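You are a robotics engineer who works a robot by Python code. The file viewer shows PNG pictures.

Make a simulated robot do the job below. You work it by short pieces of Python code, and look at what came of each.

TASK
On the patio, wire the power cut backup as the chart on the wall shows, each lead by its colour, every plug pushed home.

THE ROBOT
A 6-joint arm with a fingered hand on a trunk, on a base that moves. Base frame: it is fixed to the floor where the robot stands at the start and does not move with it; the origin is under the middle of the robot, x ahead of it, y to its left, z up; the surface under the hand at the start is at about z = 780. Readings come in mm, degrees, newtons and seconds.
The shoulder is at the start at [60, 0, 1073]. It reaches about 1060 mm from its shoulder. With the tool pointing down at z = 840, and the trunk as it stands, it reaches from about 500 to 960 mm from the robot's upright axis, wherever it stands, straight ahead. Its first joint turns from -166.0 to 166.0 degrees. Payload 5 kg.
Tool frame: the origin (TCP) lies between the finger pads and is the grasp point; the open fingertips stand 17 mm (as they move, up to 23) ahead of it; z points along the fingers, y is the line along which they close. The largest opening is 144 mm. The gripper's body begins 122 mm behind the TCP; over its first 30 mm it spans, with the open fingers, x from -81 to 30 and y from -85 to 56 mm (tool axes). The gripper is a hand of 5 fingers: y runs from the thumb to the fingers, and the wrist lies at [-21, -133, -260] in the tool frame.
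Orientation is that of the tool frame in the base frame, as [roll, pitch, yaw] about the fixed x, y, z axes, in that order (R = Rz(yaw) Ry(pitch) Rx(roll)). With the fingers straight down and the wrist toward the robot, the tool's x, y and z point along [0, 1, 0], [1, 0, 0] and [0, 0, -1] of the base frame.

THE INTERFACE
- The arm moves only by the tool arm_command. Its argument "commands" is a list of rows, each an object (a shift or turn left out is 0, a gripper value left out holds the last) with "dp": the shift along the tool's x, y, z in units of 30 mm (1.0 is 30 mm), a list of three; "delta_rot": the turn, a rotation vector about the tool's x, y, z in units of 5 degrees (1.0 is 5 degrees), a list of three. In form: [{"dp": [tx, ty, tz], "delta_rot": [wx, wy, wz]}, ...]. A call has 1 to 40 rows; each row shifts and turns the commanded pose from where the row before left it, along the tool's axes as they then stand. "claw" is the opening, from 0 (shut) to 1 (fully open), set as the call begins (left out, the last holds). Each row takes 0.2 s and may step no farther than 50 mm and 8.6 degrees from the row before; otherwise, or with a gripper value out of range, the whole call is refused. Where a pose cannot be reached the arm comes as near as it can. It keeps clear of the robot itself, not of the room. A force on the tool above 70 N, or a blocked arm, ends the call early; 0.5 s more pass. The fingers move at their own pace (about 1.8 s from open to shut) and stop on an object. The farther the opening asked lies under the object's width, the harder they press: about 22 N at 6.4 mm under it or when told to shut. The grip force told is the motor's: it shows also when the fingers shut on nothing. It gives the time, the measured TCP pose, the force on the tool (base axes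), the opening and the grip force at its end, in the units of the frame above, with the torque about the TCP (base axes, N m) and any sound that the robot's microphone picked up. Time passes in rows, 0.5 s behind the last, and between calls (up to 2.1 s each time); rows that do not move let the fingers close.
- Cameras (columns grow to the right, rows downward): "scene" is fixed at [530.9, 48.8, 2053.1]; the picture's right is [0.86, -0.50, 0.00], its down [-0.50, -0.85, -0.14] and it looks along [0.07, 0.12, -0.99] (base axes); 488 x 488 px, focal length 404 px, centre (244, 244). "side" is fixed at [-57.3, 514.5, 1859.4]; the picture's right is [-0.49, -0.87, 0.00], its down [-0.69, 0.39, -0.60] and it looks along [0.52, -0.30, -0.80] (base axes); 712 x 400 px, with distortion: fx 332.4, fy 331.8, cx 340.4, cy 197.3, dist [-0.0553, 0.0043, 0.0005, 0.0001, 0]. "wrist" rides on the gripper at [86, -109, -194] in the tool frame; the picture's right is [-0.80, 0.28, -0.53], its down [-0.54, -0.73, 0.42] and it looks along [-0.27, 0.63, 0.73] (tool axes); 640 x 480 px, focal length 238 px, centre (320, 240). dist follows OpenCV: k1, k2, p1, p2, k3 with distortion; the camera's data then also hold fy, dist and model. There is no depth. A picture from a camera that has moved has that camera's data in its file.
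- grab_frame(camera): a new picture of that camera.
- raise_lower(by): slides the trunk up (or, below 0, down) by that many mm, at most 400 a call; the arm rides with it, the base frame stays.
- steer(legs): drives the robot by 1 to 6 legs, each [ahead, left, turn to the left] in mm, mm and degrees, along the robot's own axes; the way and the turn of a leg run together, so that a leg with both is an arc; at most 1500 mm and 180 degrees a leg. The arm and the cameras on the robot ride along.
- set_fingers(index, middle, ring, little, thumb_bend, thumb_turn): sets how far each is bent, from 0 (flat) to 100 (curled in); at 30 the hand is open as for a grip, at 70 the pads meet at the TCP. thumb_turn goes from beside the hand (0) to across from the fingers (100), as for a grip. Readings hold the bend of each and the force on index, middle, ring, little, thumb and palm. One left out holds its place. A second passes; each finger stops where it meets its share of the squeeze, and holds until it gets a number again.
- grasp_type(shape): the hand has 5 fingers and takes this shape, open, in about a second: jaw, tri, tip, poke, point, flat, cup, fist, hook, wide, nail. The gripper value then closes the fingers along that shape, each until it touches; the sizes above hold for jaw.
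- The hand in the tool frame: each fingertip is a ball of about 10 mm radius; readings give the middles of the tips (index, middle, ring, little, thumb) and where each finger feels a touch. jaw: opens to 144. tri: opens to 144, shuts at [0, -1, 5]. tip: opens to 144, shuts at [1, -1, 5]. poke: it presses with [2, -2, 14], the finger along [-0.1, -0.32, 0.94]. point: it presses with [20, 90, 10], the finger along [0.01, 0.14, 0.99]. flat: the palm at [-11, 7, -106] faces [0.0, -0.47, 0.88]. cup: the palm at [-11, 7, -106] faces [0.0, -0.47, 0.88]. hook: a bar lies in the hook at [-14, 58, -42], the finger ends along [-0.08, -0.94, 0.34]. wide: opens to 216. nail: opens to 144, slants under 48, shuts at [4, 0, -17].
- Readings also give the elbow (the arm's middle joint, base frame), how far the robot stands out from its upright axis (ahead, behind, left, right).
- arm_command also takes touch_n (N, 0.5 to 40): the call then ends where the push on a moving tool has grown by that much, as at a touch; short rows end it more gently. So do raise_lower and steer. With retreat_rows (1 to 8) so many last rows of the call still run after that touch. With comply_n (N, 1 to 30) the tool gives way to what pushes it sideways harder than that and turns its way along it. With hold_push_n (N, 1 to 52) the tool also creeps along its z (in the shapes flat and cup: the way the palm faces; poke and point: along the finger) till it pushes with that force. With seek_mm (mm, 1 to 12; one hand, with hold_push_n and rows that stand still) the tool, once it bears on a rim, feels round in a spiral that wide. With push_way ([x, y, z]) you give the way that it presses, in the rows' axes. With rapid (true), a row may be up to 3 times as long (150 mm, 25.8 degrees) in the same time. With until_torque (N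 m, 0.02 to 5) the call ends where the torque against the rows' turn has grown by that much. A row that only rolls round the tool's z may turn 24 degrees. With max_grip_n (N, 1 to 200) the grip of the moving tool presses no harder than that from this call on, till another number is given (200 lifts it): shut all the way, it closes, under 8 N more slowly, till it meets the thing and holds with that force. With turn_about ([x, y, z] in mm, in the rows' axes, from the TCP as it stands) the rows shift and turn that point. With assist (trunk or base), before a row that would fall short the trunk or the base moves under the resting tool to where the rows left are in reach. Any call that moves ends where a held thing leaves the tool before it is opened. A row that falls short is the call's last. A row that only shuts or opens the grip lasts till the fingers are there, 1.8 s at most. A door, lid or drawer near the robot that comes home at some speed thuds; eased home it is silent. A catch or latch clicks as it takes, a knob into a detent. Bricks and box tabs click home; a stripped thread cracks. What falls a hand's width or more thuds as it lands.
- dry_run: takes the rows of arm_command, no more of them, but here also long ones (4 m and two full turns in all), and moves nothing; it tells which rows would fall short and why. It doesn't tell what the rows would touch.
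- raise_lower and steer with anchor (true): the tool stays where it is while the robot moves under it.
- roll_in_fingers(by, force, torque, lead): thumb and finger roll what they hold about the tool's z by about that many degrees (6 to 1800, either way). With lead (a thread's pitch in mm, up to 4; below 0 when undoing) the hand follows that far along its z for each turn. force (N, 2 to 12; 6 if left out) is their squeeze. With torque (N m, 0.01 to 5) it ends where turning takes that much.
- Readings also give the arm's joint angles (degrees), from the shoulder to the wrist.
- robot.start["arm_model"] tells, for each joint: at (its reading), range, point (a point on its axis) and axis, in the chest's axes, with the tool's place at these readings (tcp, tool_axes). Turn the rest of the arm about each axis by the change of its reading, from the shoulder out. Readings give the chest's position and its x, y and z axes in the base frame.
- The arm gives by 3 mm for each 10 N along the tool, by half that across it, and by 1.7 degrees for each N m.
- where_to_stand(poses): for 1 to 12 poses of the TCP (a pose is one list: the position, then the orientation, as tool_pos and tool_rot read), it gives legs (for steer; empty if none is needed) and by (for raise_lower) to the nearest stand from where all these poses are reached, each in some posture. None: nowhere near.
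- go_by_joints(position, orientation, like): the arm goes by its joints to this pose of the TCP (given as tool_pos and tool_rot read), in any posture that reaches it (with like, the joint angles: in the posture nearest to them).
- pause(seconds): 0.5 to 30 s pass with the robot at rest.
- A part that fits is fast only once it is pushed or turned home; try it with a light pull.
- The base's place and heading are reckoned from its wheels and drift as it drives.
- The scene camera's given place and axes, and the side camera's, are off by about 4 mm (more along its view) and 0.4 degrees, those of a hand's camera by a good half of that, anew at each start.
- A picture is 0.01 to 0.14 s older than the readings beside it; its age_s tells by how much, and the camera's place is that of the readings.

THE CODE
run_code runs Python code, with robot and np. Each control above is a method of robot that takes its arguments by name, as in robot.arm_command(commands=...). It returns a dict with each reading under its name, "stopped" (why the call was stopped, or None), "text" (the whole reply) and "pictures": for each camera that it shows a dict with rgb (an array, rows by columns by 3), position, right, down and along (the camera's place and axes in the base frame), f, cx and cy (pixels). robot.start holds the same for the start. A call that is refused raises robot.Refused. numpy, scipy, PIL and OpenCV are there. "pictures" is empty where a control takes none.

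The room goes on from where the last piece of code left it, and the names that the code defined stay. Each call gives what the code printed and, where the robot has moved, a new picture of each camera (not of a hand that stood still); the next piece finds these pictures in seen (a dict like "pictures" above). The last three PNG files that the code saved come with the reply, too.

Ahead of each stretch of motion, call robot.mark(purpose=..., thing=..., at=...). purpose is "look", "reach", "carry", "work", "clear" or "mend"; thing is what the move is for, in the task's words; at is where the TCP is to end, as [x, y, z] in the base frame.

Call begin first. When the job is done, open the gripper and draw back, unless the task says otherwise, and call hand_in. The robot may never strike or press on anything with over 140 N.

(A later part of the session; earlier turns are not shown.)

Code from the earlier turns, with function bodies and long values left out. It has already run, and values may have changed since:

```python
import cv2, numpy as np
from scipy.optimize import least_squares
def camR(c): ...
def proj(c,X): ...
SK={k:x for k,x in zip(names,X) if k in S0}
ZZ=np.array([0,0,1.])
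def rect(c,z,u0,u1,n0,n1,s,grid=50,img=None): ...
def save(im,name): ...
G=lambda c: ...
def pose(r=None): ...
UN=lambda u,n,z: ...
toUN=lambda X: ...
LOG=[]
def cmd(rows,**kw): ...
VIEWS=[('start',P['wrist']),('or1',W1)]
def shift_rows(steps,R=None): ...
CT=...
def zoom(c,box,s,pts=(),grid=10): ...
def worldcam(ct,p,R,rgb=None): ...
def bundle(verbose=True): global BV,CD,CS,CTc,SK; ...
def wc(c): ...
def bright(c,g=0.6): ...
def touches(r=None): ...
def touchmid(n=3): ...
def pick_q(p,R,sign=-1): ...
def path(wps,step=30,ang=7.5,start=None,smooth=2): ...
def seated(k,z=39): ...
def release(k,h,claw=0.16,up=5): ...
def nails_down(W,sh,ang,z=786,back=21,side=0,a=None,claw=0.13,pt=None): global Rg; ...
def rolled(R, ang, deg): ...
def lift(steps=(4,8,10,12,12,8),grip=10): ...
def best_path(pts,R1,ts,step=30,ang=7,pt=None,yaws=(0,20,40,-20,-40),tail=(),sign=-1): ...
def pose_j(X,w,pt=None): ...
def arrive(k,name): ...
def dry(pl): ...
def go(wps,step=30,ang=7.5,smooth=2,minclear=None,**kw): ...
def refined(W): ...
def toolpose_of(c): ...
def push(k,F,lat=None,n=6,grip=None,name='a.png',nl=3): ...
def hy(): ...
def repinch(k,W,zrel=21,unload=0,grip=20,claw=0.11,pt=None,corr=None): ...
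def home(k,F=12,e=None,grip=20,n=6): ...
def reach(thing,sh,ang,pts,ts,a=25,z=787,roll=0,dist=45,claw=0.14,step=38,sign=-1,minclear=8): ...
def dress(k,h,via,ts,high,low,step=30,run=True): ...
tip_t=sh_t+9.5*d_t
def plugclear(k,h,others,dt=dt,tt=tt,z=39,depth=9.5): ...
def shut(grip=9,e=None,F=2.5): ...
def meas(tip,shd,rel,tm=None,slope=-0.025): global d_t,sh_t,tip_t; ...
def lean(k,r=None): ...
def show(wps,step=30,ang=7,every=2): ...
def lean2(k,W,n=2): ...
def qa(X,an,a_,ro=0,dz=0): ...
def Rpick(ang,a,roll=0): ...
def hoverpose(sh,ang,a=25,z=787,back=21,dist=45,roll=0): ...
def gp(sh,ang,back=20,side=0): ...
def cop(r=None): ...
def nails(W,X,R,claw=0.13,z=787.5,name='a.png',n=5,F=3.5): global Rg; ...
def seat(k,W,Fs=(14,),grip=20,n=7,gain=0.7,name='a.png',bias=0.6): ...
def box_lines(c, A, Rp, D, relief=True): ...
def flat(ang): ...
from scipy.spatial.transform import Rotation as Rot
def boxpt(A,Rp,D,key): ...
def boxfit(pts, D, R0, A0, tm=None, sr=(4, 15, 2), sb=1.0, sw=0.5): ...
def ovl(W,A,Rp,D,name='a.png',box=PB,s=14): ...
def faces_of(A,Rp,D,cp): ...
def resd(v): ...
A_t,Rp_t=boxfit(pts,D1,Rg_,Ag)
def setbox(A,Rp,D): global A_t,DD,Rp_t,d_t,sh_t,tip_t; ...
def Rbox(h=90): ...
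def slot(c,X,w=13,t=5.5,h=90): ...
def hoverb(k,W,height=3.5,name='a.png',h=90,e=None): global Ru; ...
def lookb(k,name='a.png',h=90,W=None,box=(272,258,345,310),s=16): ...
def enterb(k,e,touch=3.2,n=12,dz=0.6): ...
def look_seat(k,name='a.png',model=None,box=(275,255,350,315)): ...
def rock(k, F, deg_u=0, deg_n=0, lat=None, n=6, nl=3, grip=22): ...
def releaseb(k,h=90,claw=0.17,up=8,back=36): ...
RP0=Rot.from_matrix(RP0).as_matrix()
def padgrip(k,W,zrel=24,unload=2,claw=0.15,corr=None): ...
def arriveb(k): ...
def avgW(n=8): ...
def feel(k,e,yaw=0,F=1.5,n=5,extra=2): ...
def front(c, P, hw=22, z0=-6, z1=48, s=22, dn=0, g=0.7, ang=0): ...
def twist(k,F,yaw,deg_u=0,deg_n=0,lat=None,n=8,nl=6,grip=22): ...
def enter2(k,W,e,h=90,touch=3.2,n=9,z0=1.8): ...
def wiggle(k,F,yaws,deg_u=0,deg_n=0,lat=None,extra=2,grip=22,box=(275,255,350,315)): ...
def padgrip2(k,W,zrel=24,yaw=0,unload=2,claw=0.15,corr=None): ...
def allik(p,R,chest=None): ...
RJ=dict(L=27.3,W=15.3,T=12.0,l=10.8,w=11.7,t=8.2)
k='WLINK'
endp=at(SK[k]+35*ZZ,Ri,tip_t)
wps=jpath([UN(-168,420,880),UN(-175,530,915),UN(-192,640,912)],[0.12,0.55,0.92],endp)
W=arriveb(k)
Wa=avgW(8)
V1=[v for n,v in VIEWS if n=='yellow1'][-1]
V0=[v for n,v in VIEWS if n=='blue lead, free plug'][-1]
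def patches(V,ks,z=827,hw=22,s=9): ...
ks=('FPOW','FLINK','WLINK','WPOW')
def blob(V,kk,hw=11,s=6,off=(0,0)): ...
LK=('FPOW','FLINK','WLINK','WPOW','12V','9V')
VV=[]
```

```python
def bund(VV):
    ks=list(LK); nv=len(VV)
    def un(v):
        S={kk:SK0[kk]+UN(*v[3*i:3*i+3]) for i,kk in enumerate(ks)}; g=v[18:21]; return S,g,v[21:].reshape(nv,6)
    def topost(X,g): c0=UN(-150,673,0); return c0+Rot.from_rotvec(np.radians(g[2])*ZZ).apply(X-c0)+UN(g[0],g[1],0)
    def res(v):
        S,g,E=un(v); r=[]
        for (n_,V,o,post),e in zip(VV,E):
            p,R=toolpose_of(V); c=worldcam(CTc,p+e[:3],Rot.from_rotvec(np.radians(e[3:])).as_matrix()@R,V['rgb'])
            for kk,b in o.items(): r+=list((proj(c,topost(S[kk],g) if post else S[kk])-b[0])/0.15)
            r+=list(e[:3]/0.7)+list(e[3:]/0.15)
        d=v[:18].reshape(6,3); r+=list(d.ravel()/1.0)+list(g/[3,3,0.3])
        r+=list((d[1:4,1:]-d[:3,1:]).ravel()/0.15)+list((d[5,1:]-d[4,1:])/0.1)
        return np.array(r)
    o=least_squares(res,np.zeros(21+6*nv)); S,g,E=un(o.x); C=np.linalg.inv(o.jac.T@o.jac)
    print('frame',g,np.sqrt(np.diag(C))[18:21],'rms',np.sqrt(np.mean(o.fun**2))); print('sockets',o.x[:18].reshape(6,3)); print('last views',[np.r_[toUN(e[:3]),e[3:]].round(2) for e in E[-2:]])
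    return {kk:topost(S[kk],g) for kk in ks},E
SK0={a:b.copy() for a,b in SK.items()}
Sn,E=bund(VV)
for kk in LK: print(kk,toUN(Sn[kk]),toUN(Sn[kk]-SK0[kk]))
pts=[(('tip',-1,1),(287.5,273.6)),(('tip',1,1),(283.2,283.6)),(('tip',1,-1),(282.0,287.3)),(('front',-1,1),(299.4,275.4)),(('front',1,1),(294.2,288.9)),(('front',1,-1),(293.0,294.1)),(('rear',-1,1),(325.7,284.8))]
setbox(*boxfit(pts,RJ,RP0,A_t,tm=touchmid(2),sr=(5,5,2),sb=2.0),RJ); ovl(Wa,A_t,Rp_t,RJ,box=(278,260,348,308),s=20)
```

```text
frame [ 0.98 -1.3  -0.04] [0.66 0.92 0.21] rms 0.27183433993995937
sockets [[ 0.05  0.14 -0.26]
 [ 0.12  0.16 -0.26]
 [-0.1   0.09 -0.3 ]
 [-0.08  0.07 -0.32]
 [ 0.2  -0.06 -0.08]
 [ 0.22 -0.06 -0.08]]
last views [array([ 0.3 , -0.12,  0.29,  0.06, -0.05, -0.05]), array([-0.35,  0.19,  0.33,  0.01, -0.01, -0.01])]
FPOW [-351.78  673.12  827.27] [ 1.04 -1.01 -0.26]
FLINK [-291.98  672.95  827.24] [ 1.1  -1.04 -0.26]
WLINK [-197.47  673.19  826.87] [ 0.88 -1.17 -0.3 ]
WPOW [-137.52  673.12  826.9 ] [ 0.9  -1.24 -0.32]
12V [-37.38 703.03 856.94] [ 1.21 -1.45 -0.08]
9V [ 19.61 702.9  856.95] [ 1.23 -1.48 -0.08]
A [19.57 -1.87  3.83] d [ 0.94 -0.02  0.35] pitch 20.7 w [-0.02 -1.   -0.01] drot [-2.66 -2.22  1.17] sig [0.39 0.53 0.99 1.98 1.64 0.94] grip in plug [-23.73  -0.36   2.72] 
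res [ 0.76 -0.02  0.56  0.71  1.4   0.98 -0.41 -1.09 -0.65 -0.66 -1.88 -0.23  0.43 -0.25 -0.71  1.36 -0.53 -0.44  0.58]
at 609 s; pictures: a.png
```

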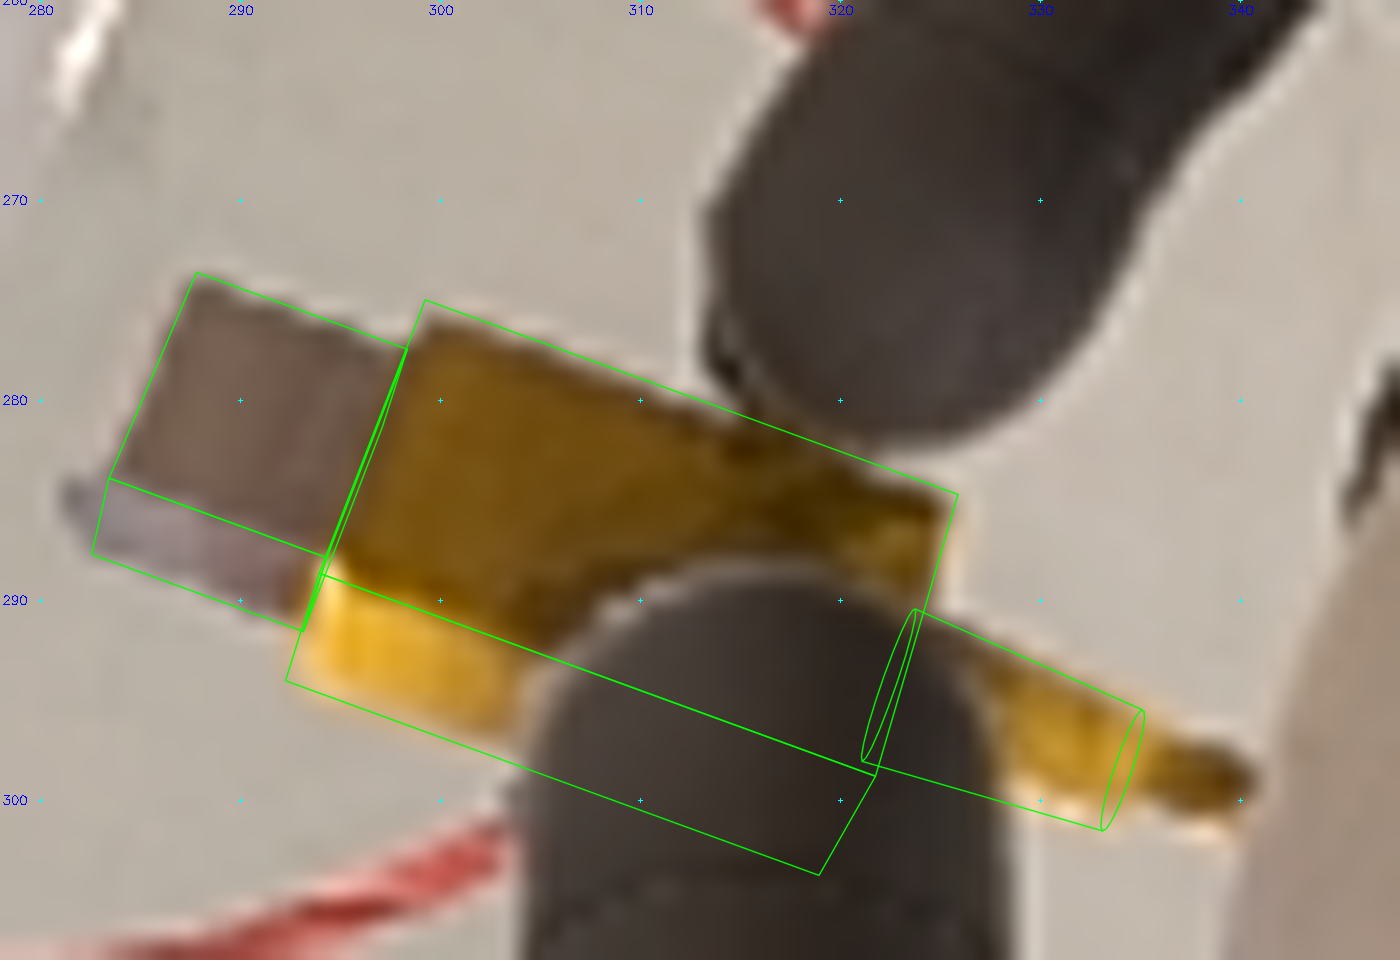

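```python
for kk in LK: SK[kk]=Sn[kk]
W=hoverb(k,W,5,e=UN(0.2,-0.1,-0.3))
```

```text
rows 5 ik True margin 42 jump 1 |j6|min 53 clear (26.3, 1) end [-31.  44. 104. -26. -56. -40.]
t 610.1 unz [-196.51  679.16  860.6 ] rot [177.4, 69.8, -160.4] F(unz) [-0.2  -0.24  0.6 ] T [0.01, -0.01, -0.01] gap 7.7 grip 5.2 ff [5.3, 0.0, 0.0, 0.0, 5.0, 0.0] stop None ['touch: [[-0.7, 7.2, -7.5], -, -, -, [-2.9, -8.6, -6.9]]', "joints allow a turn about the tool's z of: [270.0, -50.0]"]
tip-hole [2.54 2.33 3.36] [ 0.    0.01 -1.  ] [1. 0. 0.]
at 610 s; pictures: scene, wrist, side, b.png, a.png
```

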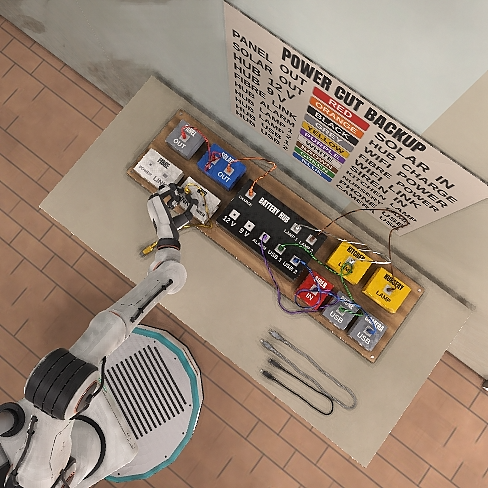

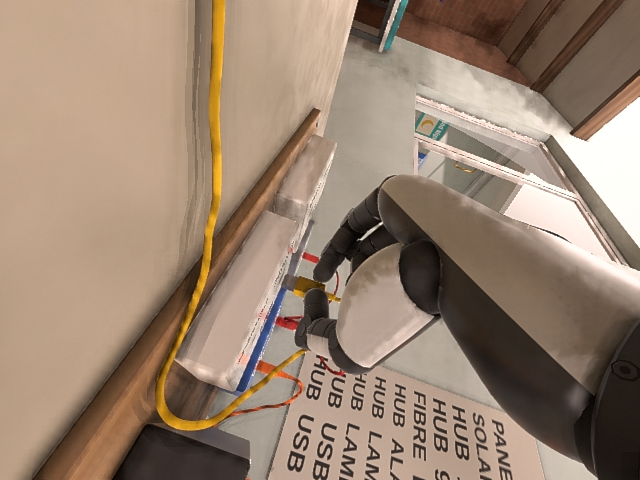

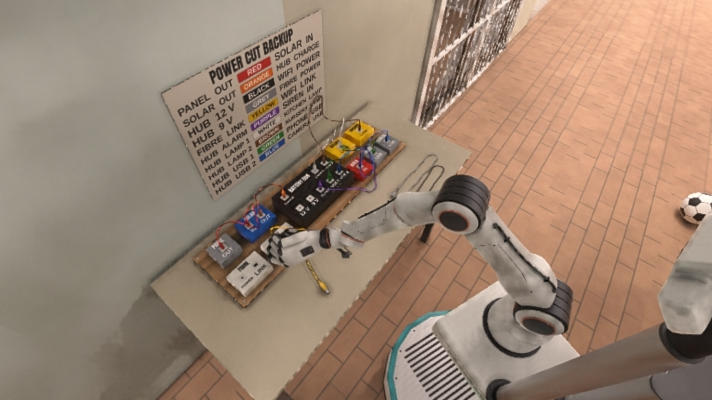

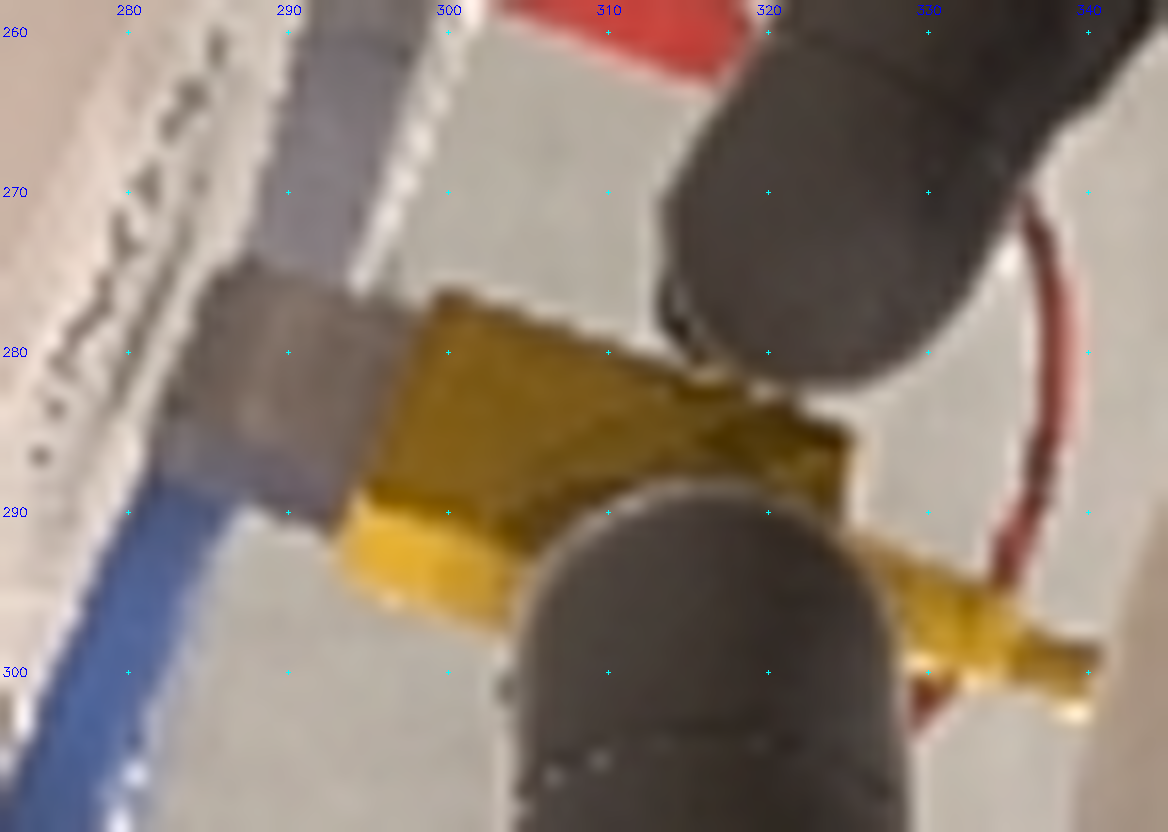

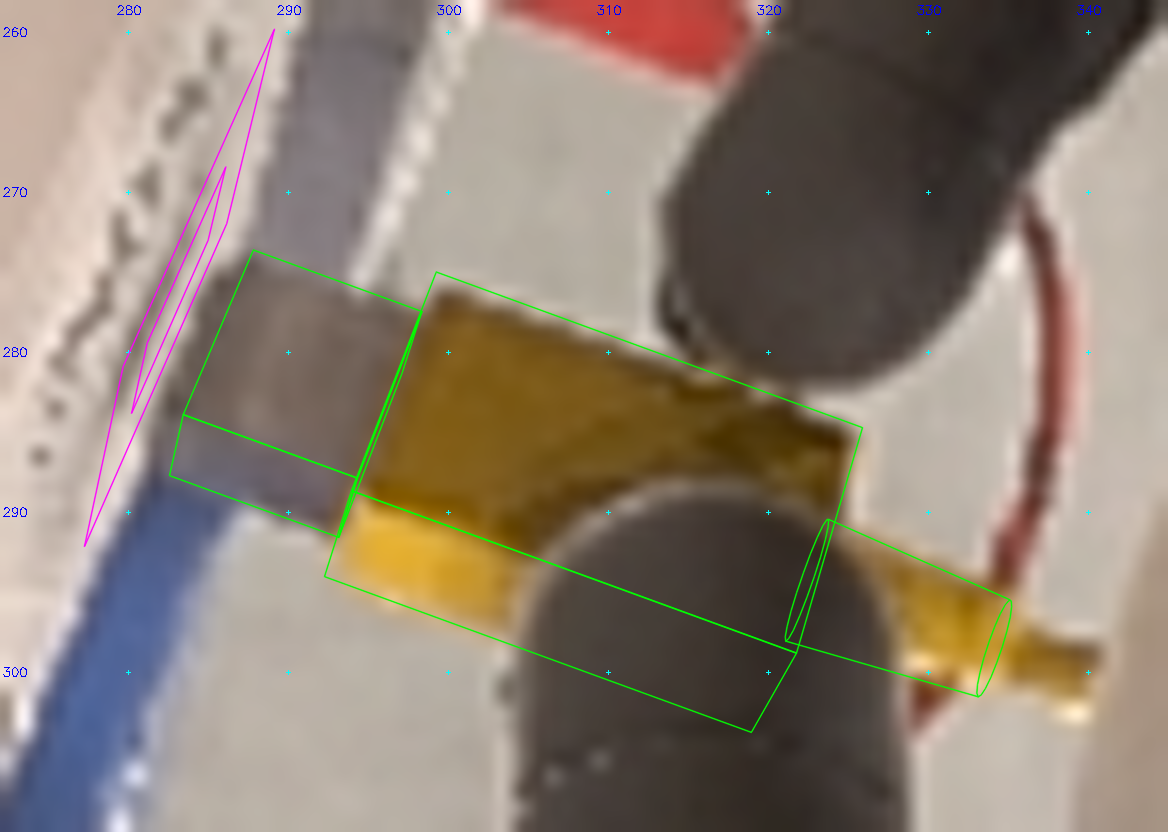

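```python
r=cmd(shift_rows([UN(-1.25,-1.15,-0.1)]*2)); W=lookb(k)
```

```text
t 610.8 unz [-200.76  675.78  863.1 ] rot [177.4, 69.8, -160.3] F(unz) [ 0.32 -0.02  0.3 ] T [-0.01, 0.0, 0.01] gap 7.7 grip 5.3 ff [5.3, 0.0, 0.0, 0.0, 5.1, 0.0] stop None ['touch: [[-0.9, 7.3, -7.0], -, -, -, [-2.7, -9.2, -7.1]]', "joints allow a turn about the tool's z of: [270.0, -50.0]"]
tip-hole [-1.62 -1.35  4.74] [ 0.    0.01 -1.  ] [1. 0. 0.]
at 611 s; pictures: scene, wrist, side, b.png, a.png
```

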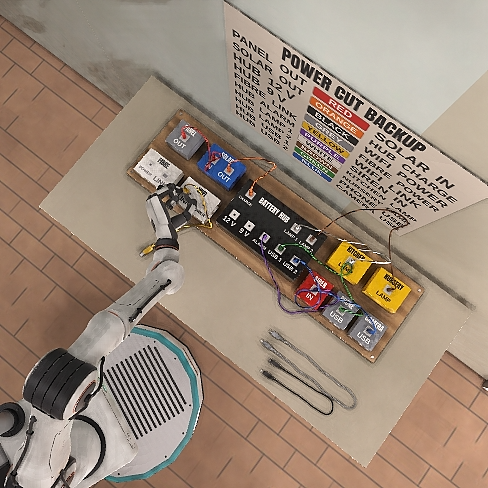

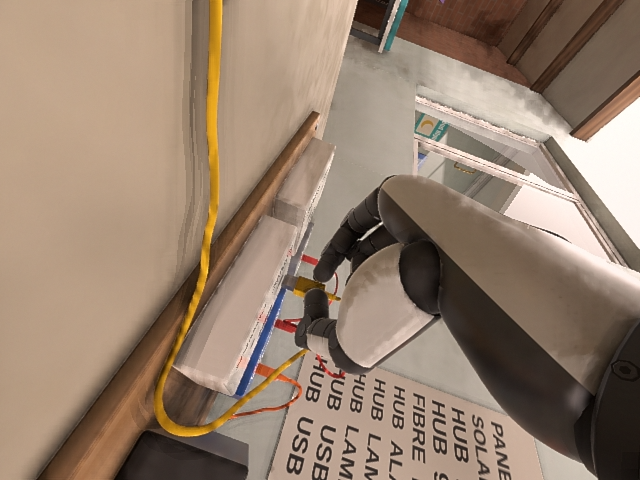

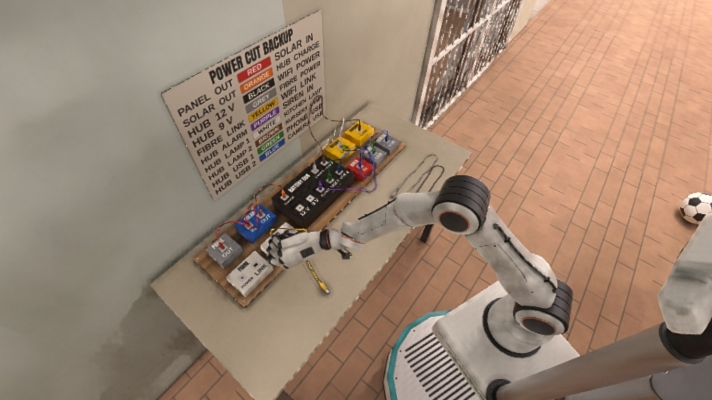

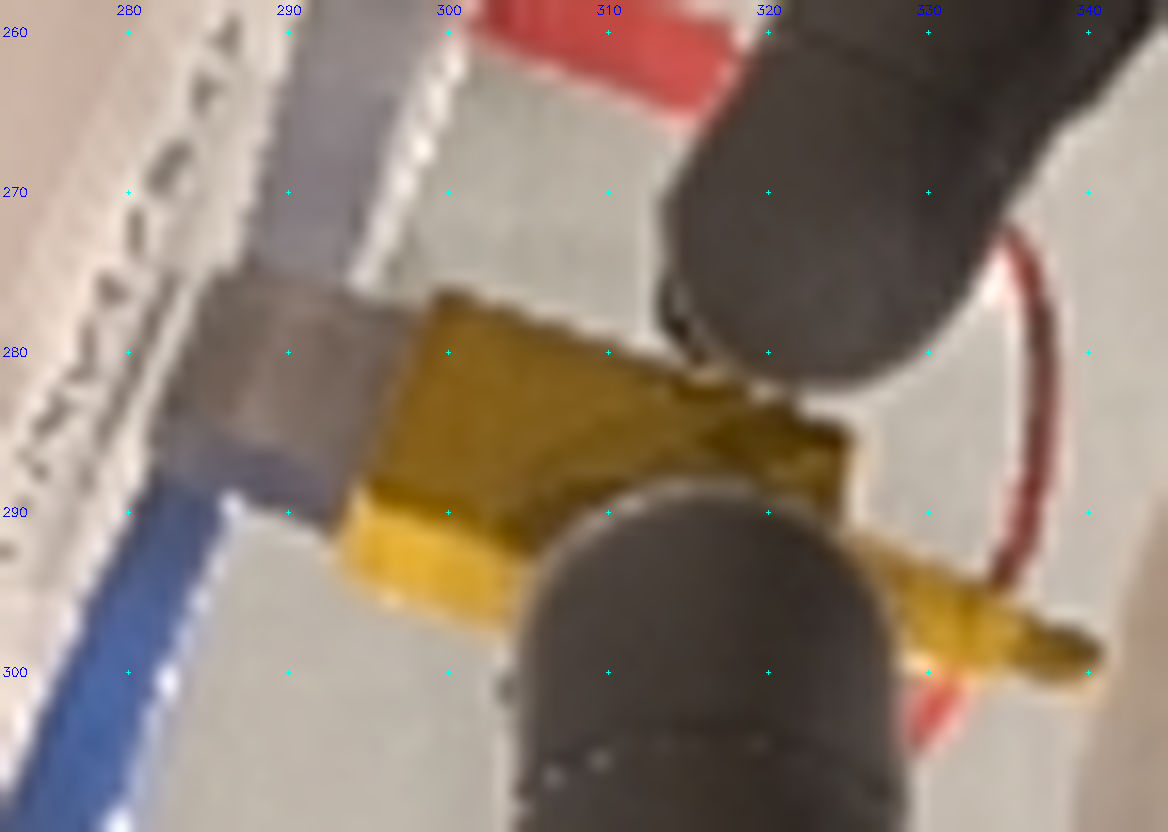

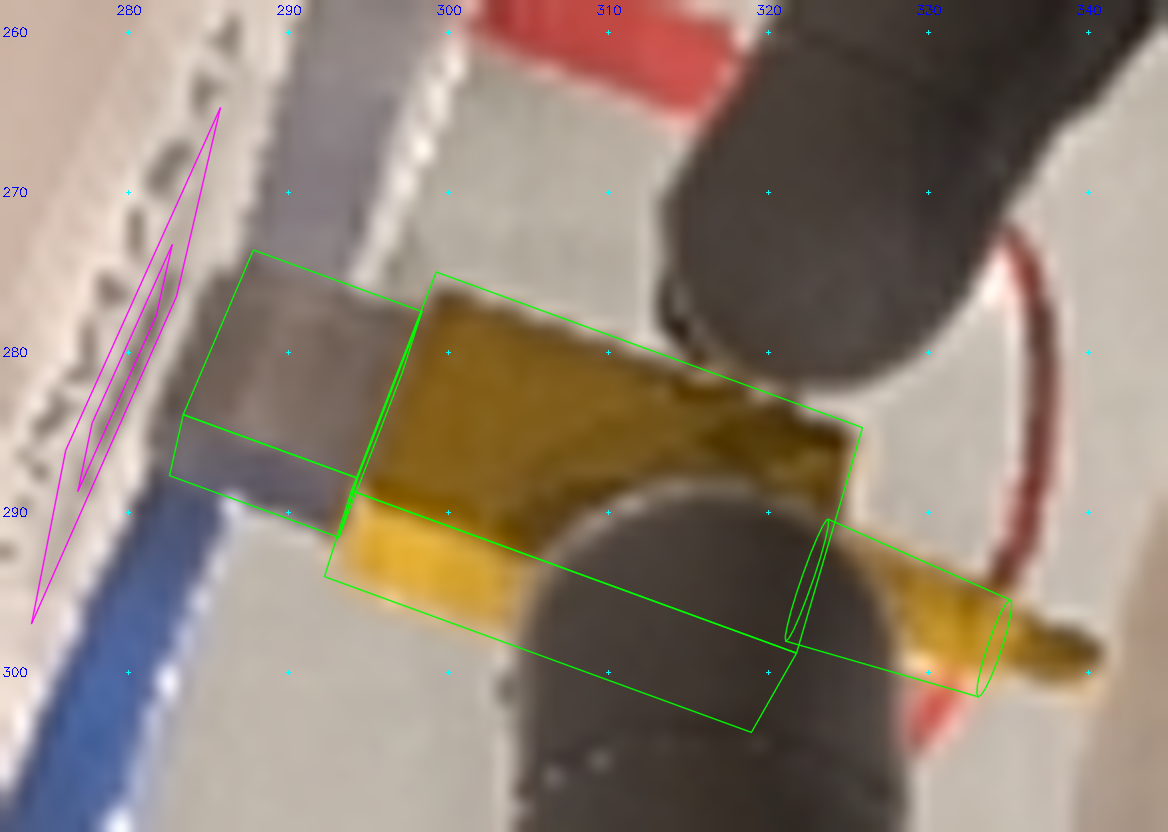

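```python
for i in range(3):
    c=G('wrist'); Rc=Rot.from_matrix(camR(c).T@camR(CT)).as_matrix(); pc=c['position']-Rc@CT['position']; print(toUN(pc+Rc@tip_t-SK[k]),c.get('age_s'))
p,R=pose(); print('tool reading',toUN(p+R@tip_t-SK[k]))
for l in LOG[-4:]: print(l['chest position'],l['chest axes'][0],l['robot x, y, heading'] if 'robot x, y, heading' in l else '',l['joint angles'])
W=lookb(k,W=avgW(8))
```

```text
[-1.57 -2.26  3.77] 0.099
[-1.57 -2.26  3.77] 0.099
[-1.57 -2.26  3.77] 0.099
tool reading [-1.66 -0.44  5.71]
[-122.0, -45.5, 1075.2] [1.0, -0.0014, -0.0002] [-123.4, -47.1, 0.1] [-39.6, 10.7, 0.0, 144.5, 7.2, -23.8, 33.8]
[-121.7, -45.3, 1075.2] [1.0, -0.0014, -0.0005] [-123.4, -47.1, 0.1] [-31.2, 40.2, 0.0, 105.1, -27.0, -52.9, -39.5]
[-121.5, -45.3, 1075.2] [1.0, -0.0014, -0.0006] [-123.4, -47.1, 0.1] [-30.6, 44.6, 0.0, 103.9, -25.5, -56.8, -41.0]
[-121.6, -45.3, 1075.2] [1.0, -0.0014, -0.0006] [-123.4, -47.1, 0.1] [-31.1, 44.3, 0.0, 104.4, -24.8, -56.9, -41.4]
tip-hole [-1.62 -1.35  4.74] [ 0.    0.01 -1.  ] [1. 0. 0.]
at 611 s; pictures: b.png, a.png
```

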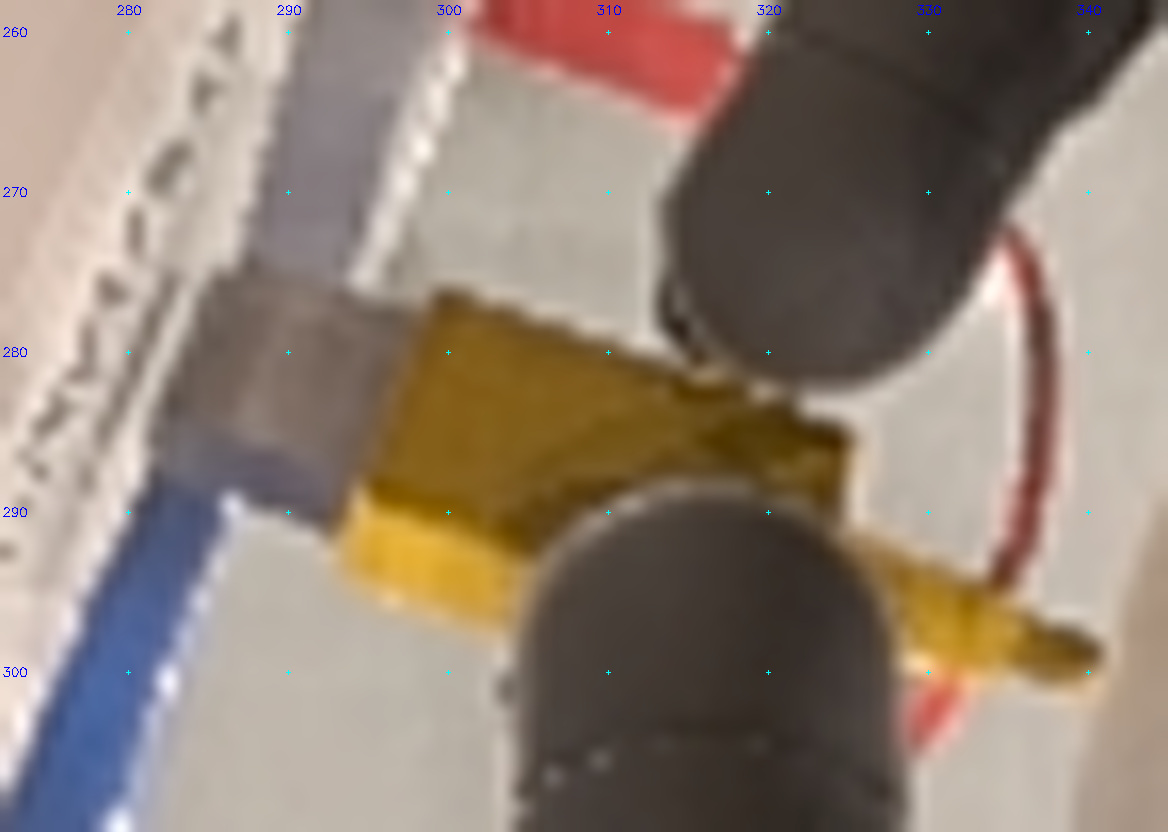

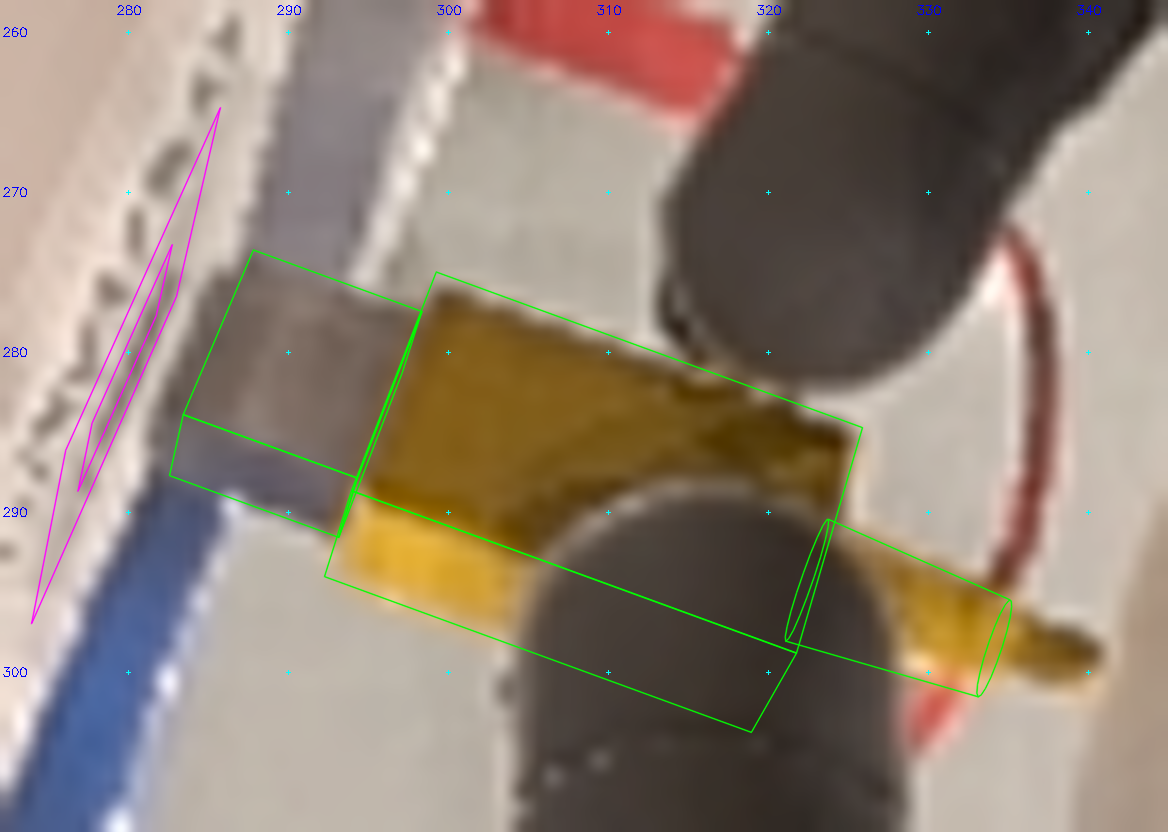

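```python
W=enterb(k,UN(1.1,0.7,0),touch=2.8,n=9,dz=0.7)
```

```text
t 613.5 unz [-200.61  676.16  851.6 ] rot [177.4, 69.8, -160.3] F(unz) [-0.24  0.2   1.1 ] T [-0.01, -0.02, -0.02] gap 7.7 grip 5.3 ff [5.5, 0.0, 0.1, 0.0, 5.5, 0.0] stop None ['touch: [[-1.8, 7.0, -6.5], -, -, -, [-1.8, -8.7, -7.3]]', "joints allow a turn about the tool's z of: [280.0, -50.0]"]
tip-hole [-0.65 -0.13 -5.8 ] [ 0.01  0.01 -1.  ] [1.   0.   0.01]
at 614 s; pictures: scene, wrist, side, b.png, a.png
```

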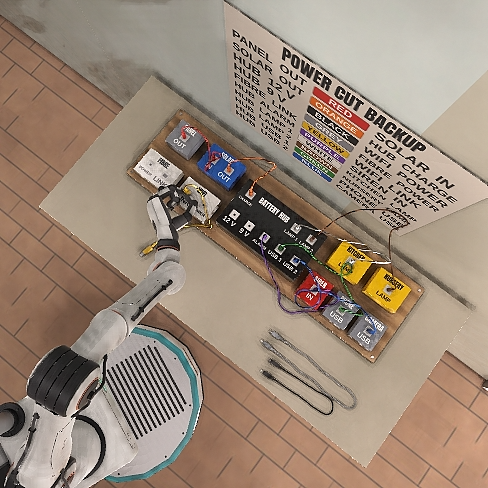

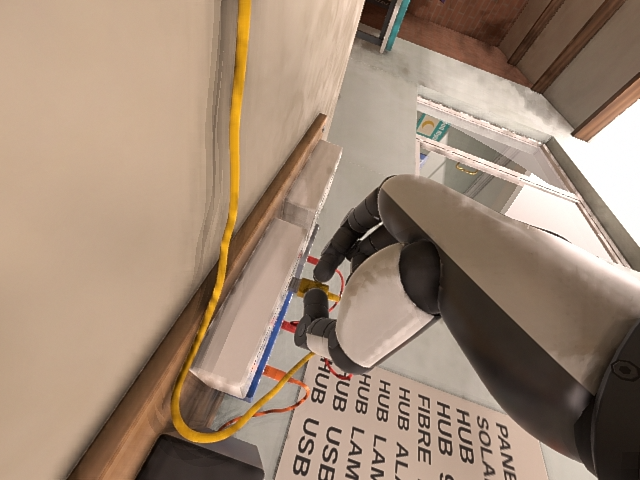

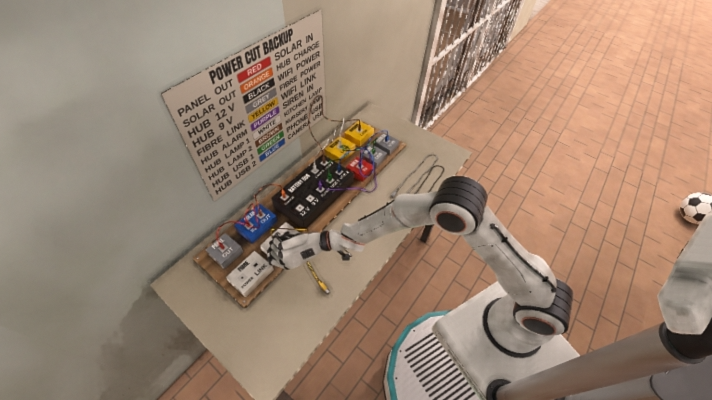

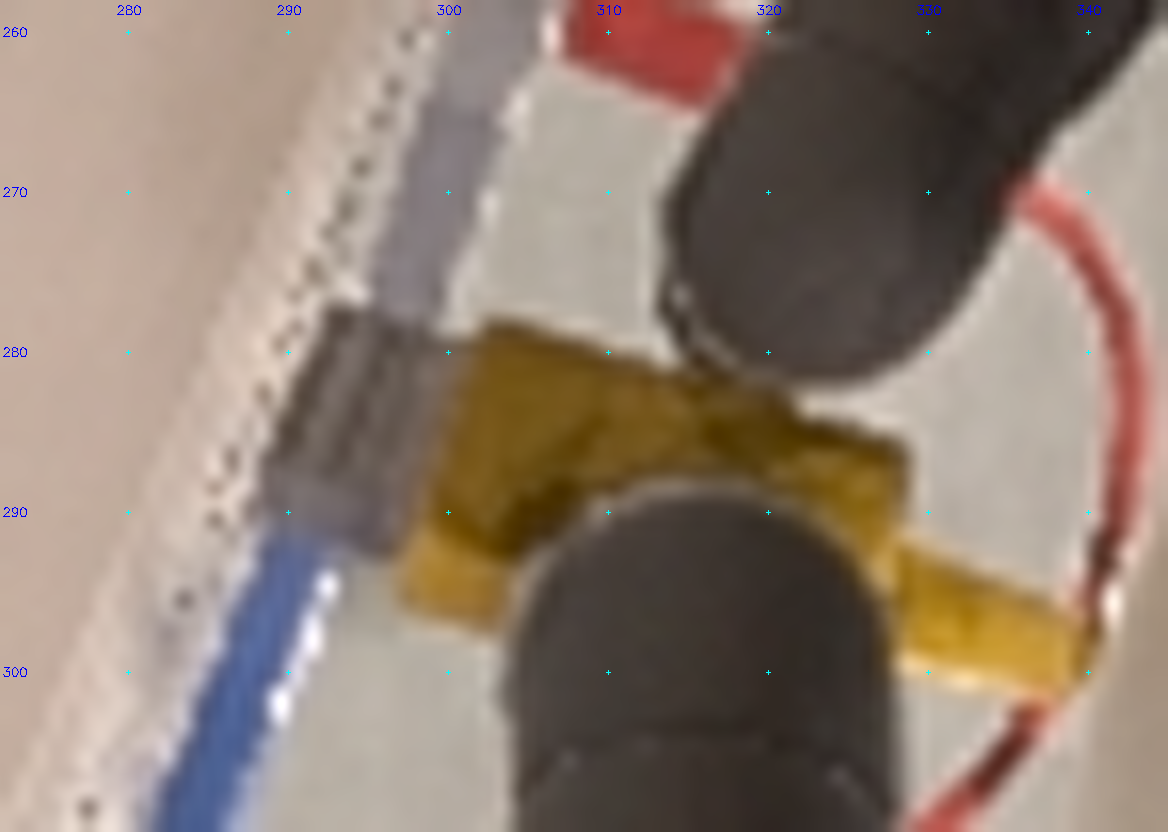

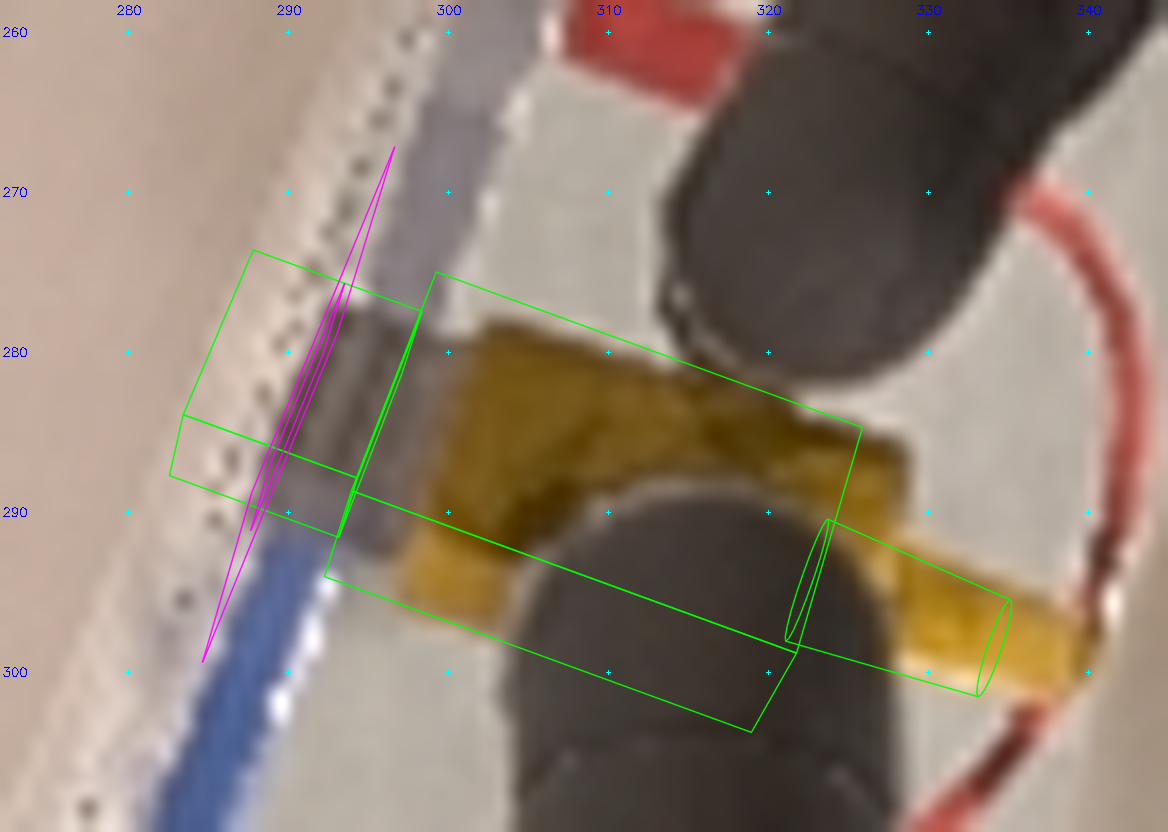

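```python
W=wiggle(k,9,[0,-1.5,-2.5,-0.5,1.5,0.5],1.0,0,UN(0.8,0.2,0),extra=1)
```

```text
t 615.5 unz [-199.22  676.68  844.9 ] rot [173.8, 69.4, -162.9] F(unz) [-1.34  0.42  4.2 ] T [-0.05, 0.03, -0.04] gap 6.5 grip 22.0 ff [17.8, 0.1, 0.0, 0.0, 17.9, 0.1] stop None ['touch: [[-2.2, 7.3, -6.5], -, -, -, [-3.1, -8.6, -7.3]]', "joints allow a turn about the tool's z of: [270.0, -50.0]"]
lean [-0.38 -2.75 22.97] [4.5, 13.2, -15.4] [1.7, -15.0, -16.7]
at 616 s; pictures: scene, wrist, side, a.png
```

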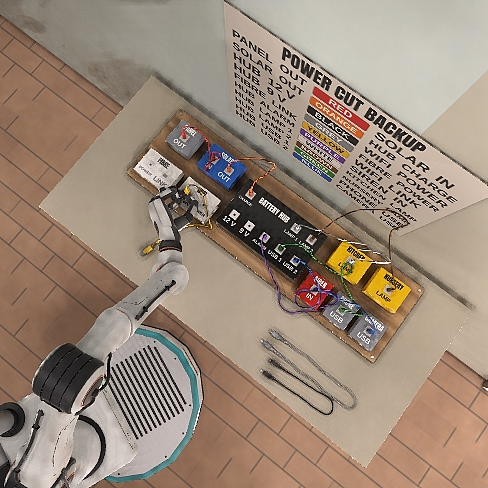

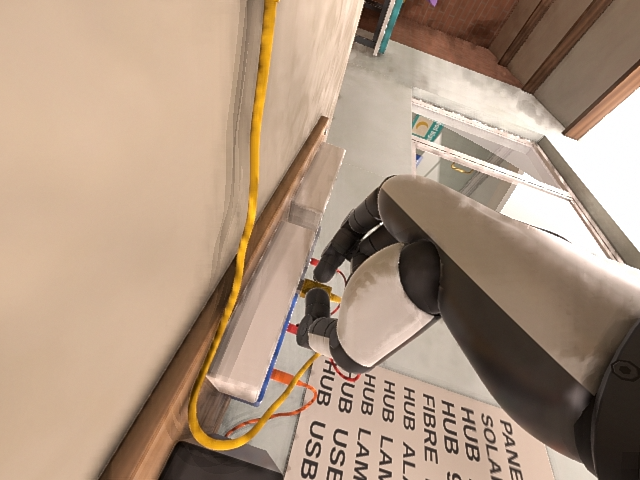

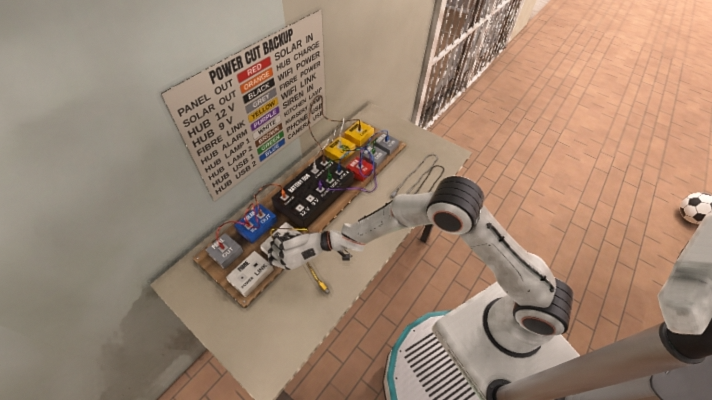

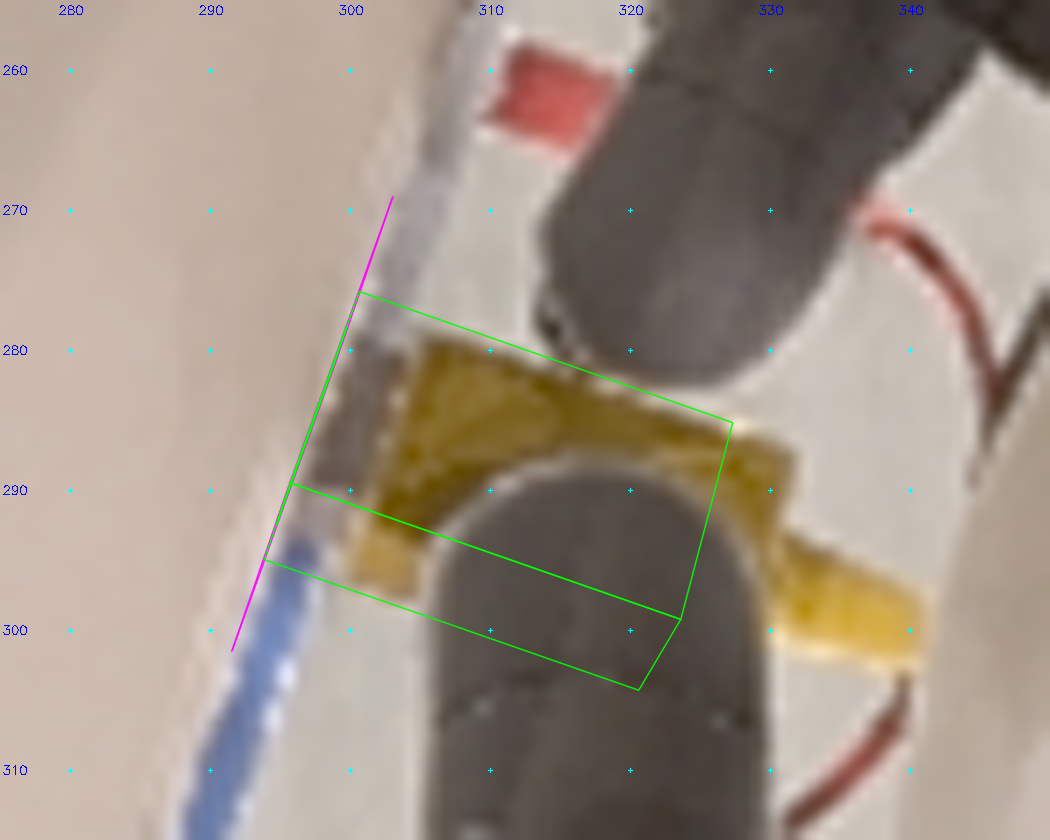

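```python
W=padgrip2(k,W,24,0,1,claw=0.155,corr=UN(0.2,0,0))
t=touches()
if t[0] and t[4] and t[0][2]<-12 and t[4][2]<-12:
    W=push(k,16,UN(0.3,-0.2,0),n=8,nl=3,grip=22)
```

```text
regrip [ 0.64 13.95  6.02]
clear there (14.9, 1) home (7.9, 1)
t 617.0 unz [-199.88  690.18  846.7 ] rot [173.9, 69.4, -163.1] F(unz) [-0.09 -0.5  -0.4 ] T [-0.01, 0.0, 0.02] gap 22.2 grip 0.1 ff [0.0, 0.0, 0.1, 0.0, 0.0, 0.1] stop None ["joints allow a turn about the tool's z of: [270.0, -50.0]"]
left over [ 0.86 -0.26  3.07]
t 618.3 unz [-198.71  689.6   850.7 ] rot [173.7, 69.5, -163.3] F(unz) [-1.06  0.31 -0.2 ] T [0.08, -0.02, -0.01] gap 11.2 grip 22.0 ff [18.5, 0.0, 0.0, 0.0, 17.0, 0.0] stop None ['mean force: [0.09, 0.72, 0.03]', 'touch: [[5.0, 7.7, -17.4], -, -, -, [4.5, -7.6, -19.3]]', "joints allow a turn about the tool's z of: [270.0, -50.0]"]
lean [-0.37 -2.56 24.68]
t 620.0 unz [-197.75  690.41  843.4 ] rot [172.9, 69.6, -164.0] F(unz) [-1.58  0.09 14.7 ] T [-0.06, 0.28, -0.05] gap 10.5 grip 21.9 ff [20.6, 0.1, 0.0, 0.0, 19.2, 0.0] stop None ['mean force: [-0.9, 1.67, 12.99]', 'touch: [[3.9, 8.5, -16.4], -, -, -, [2.4, -7.4, -19.3]]', "joints allow a turn about the tool's z of: [270.0, -50.0]", 'heard: snap']
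tip [  1.44  14.03 -14.41] F along h,y [0.12 1.58] mean [-0.19  1.89] SNAP
at 620 s; pictures: scene, wrist, side, b.png, c.png, a.png
```

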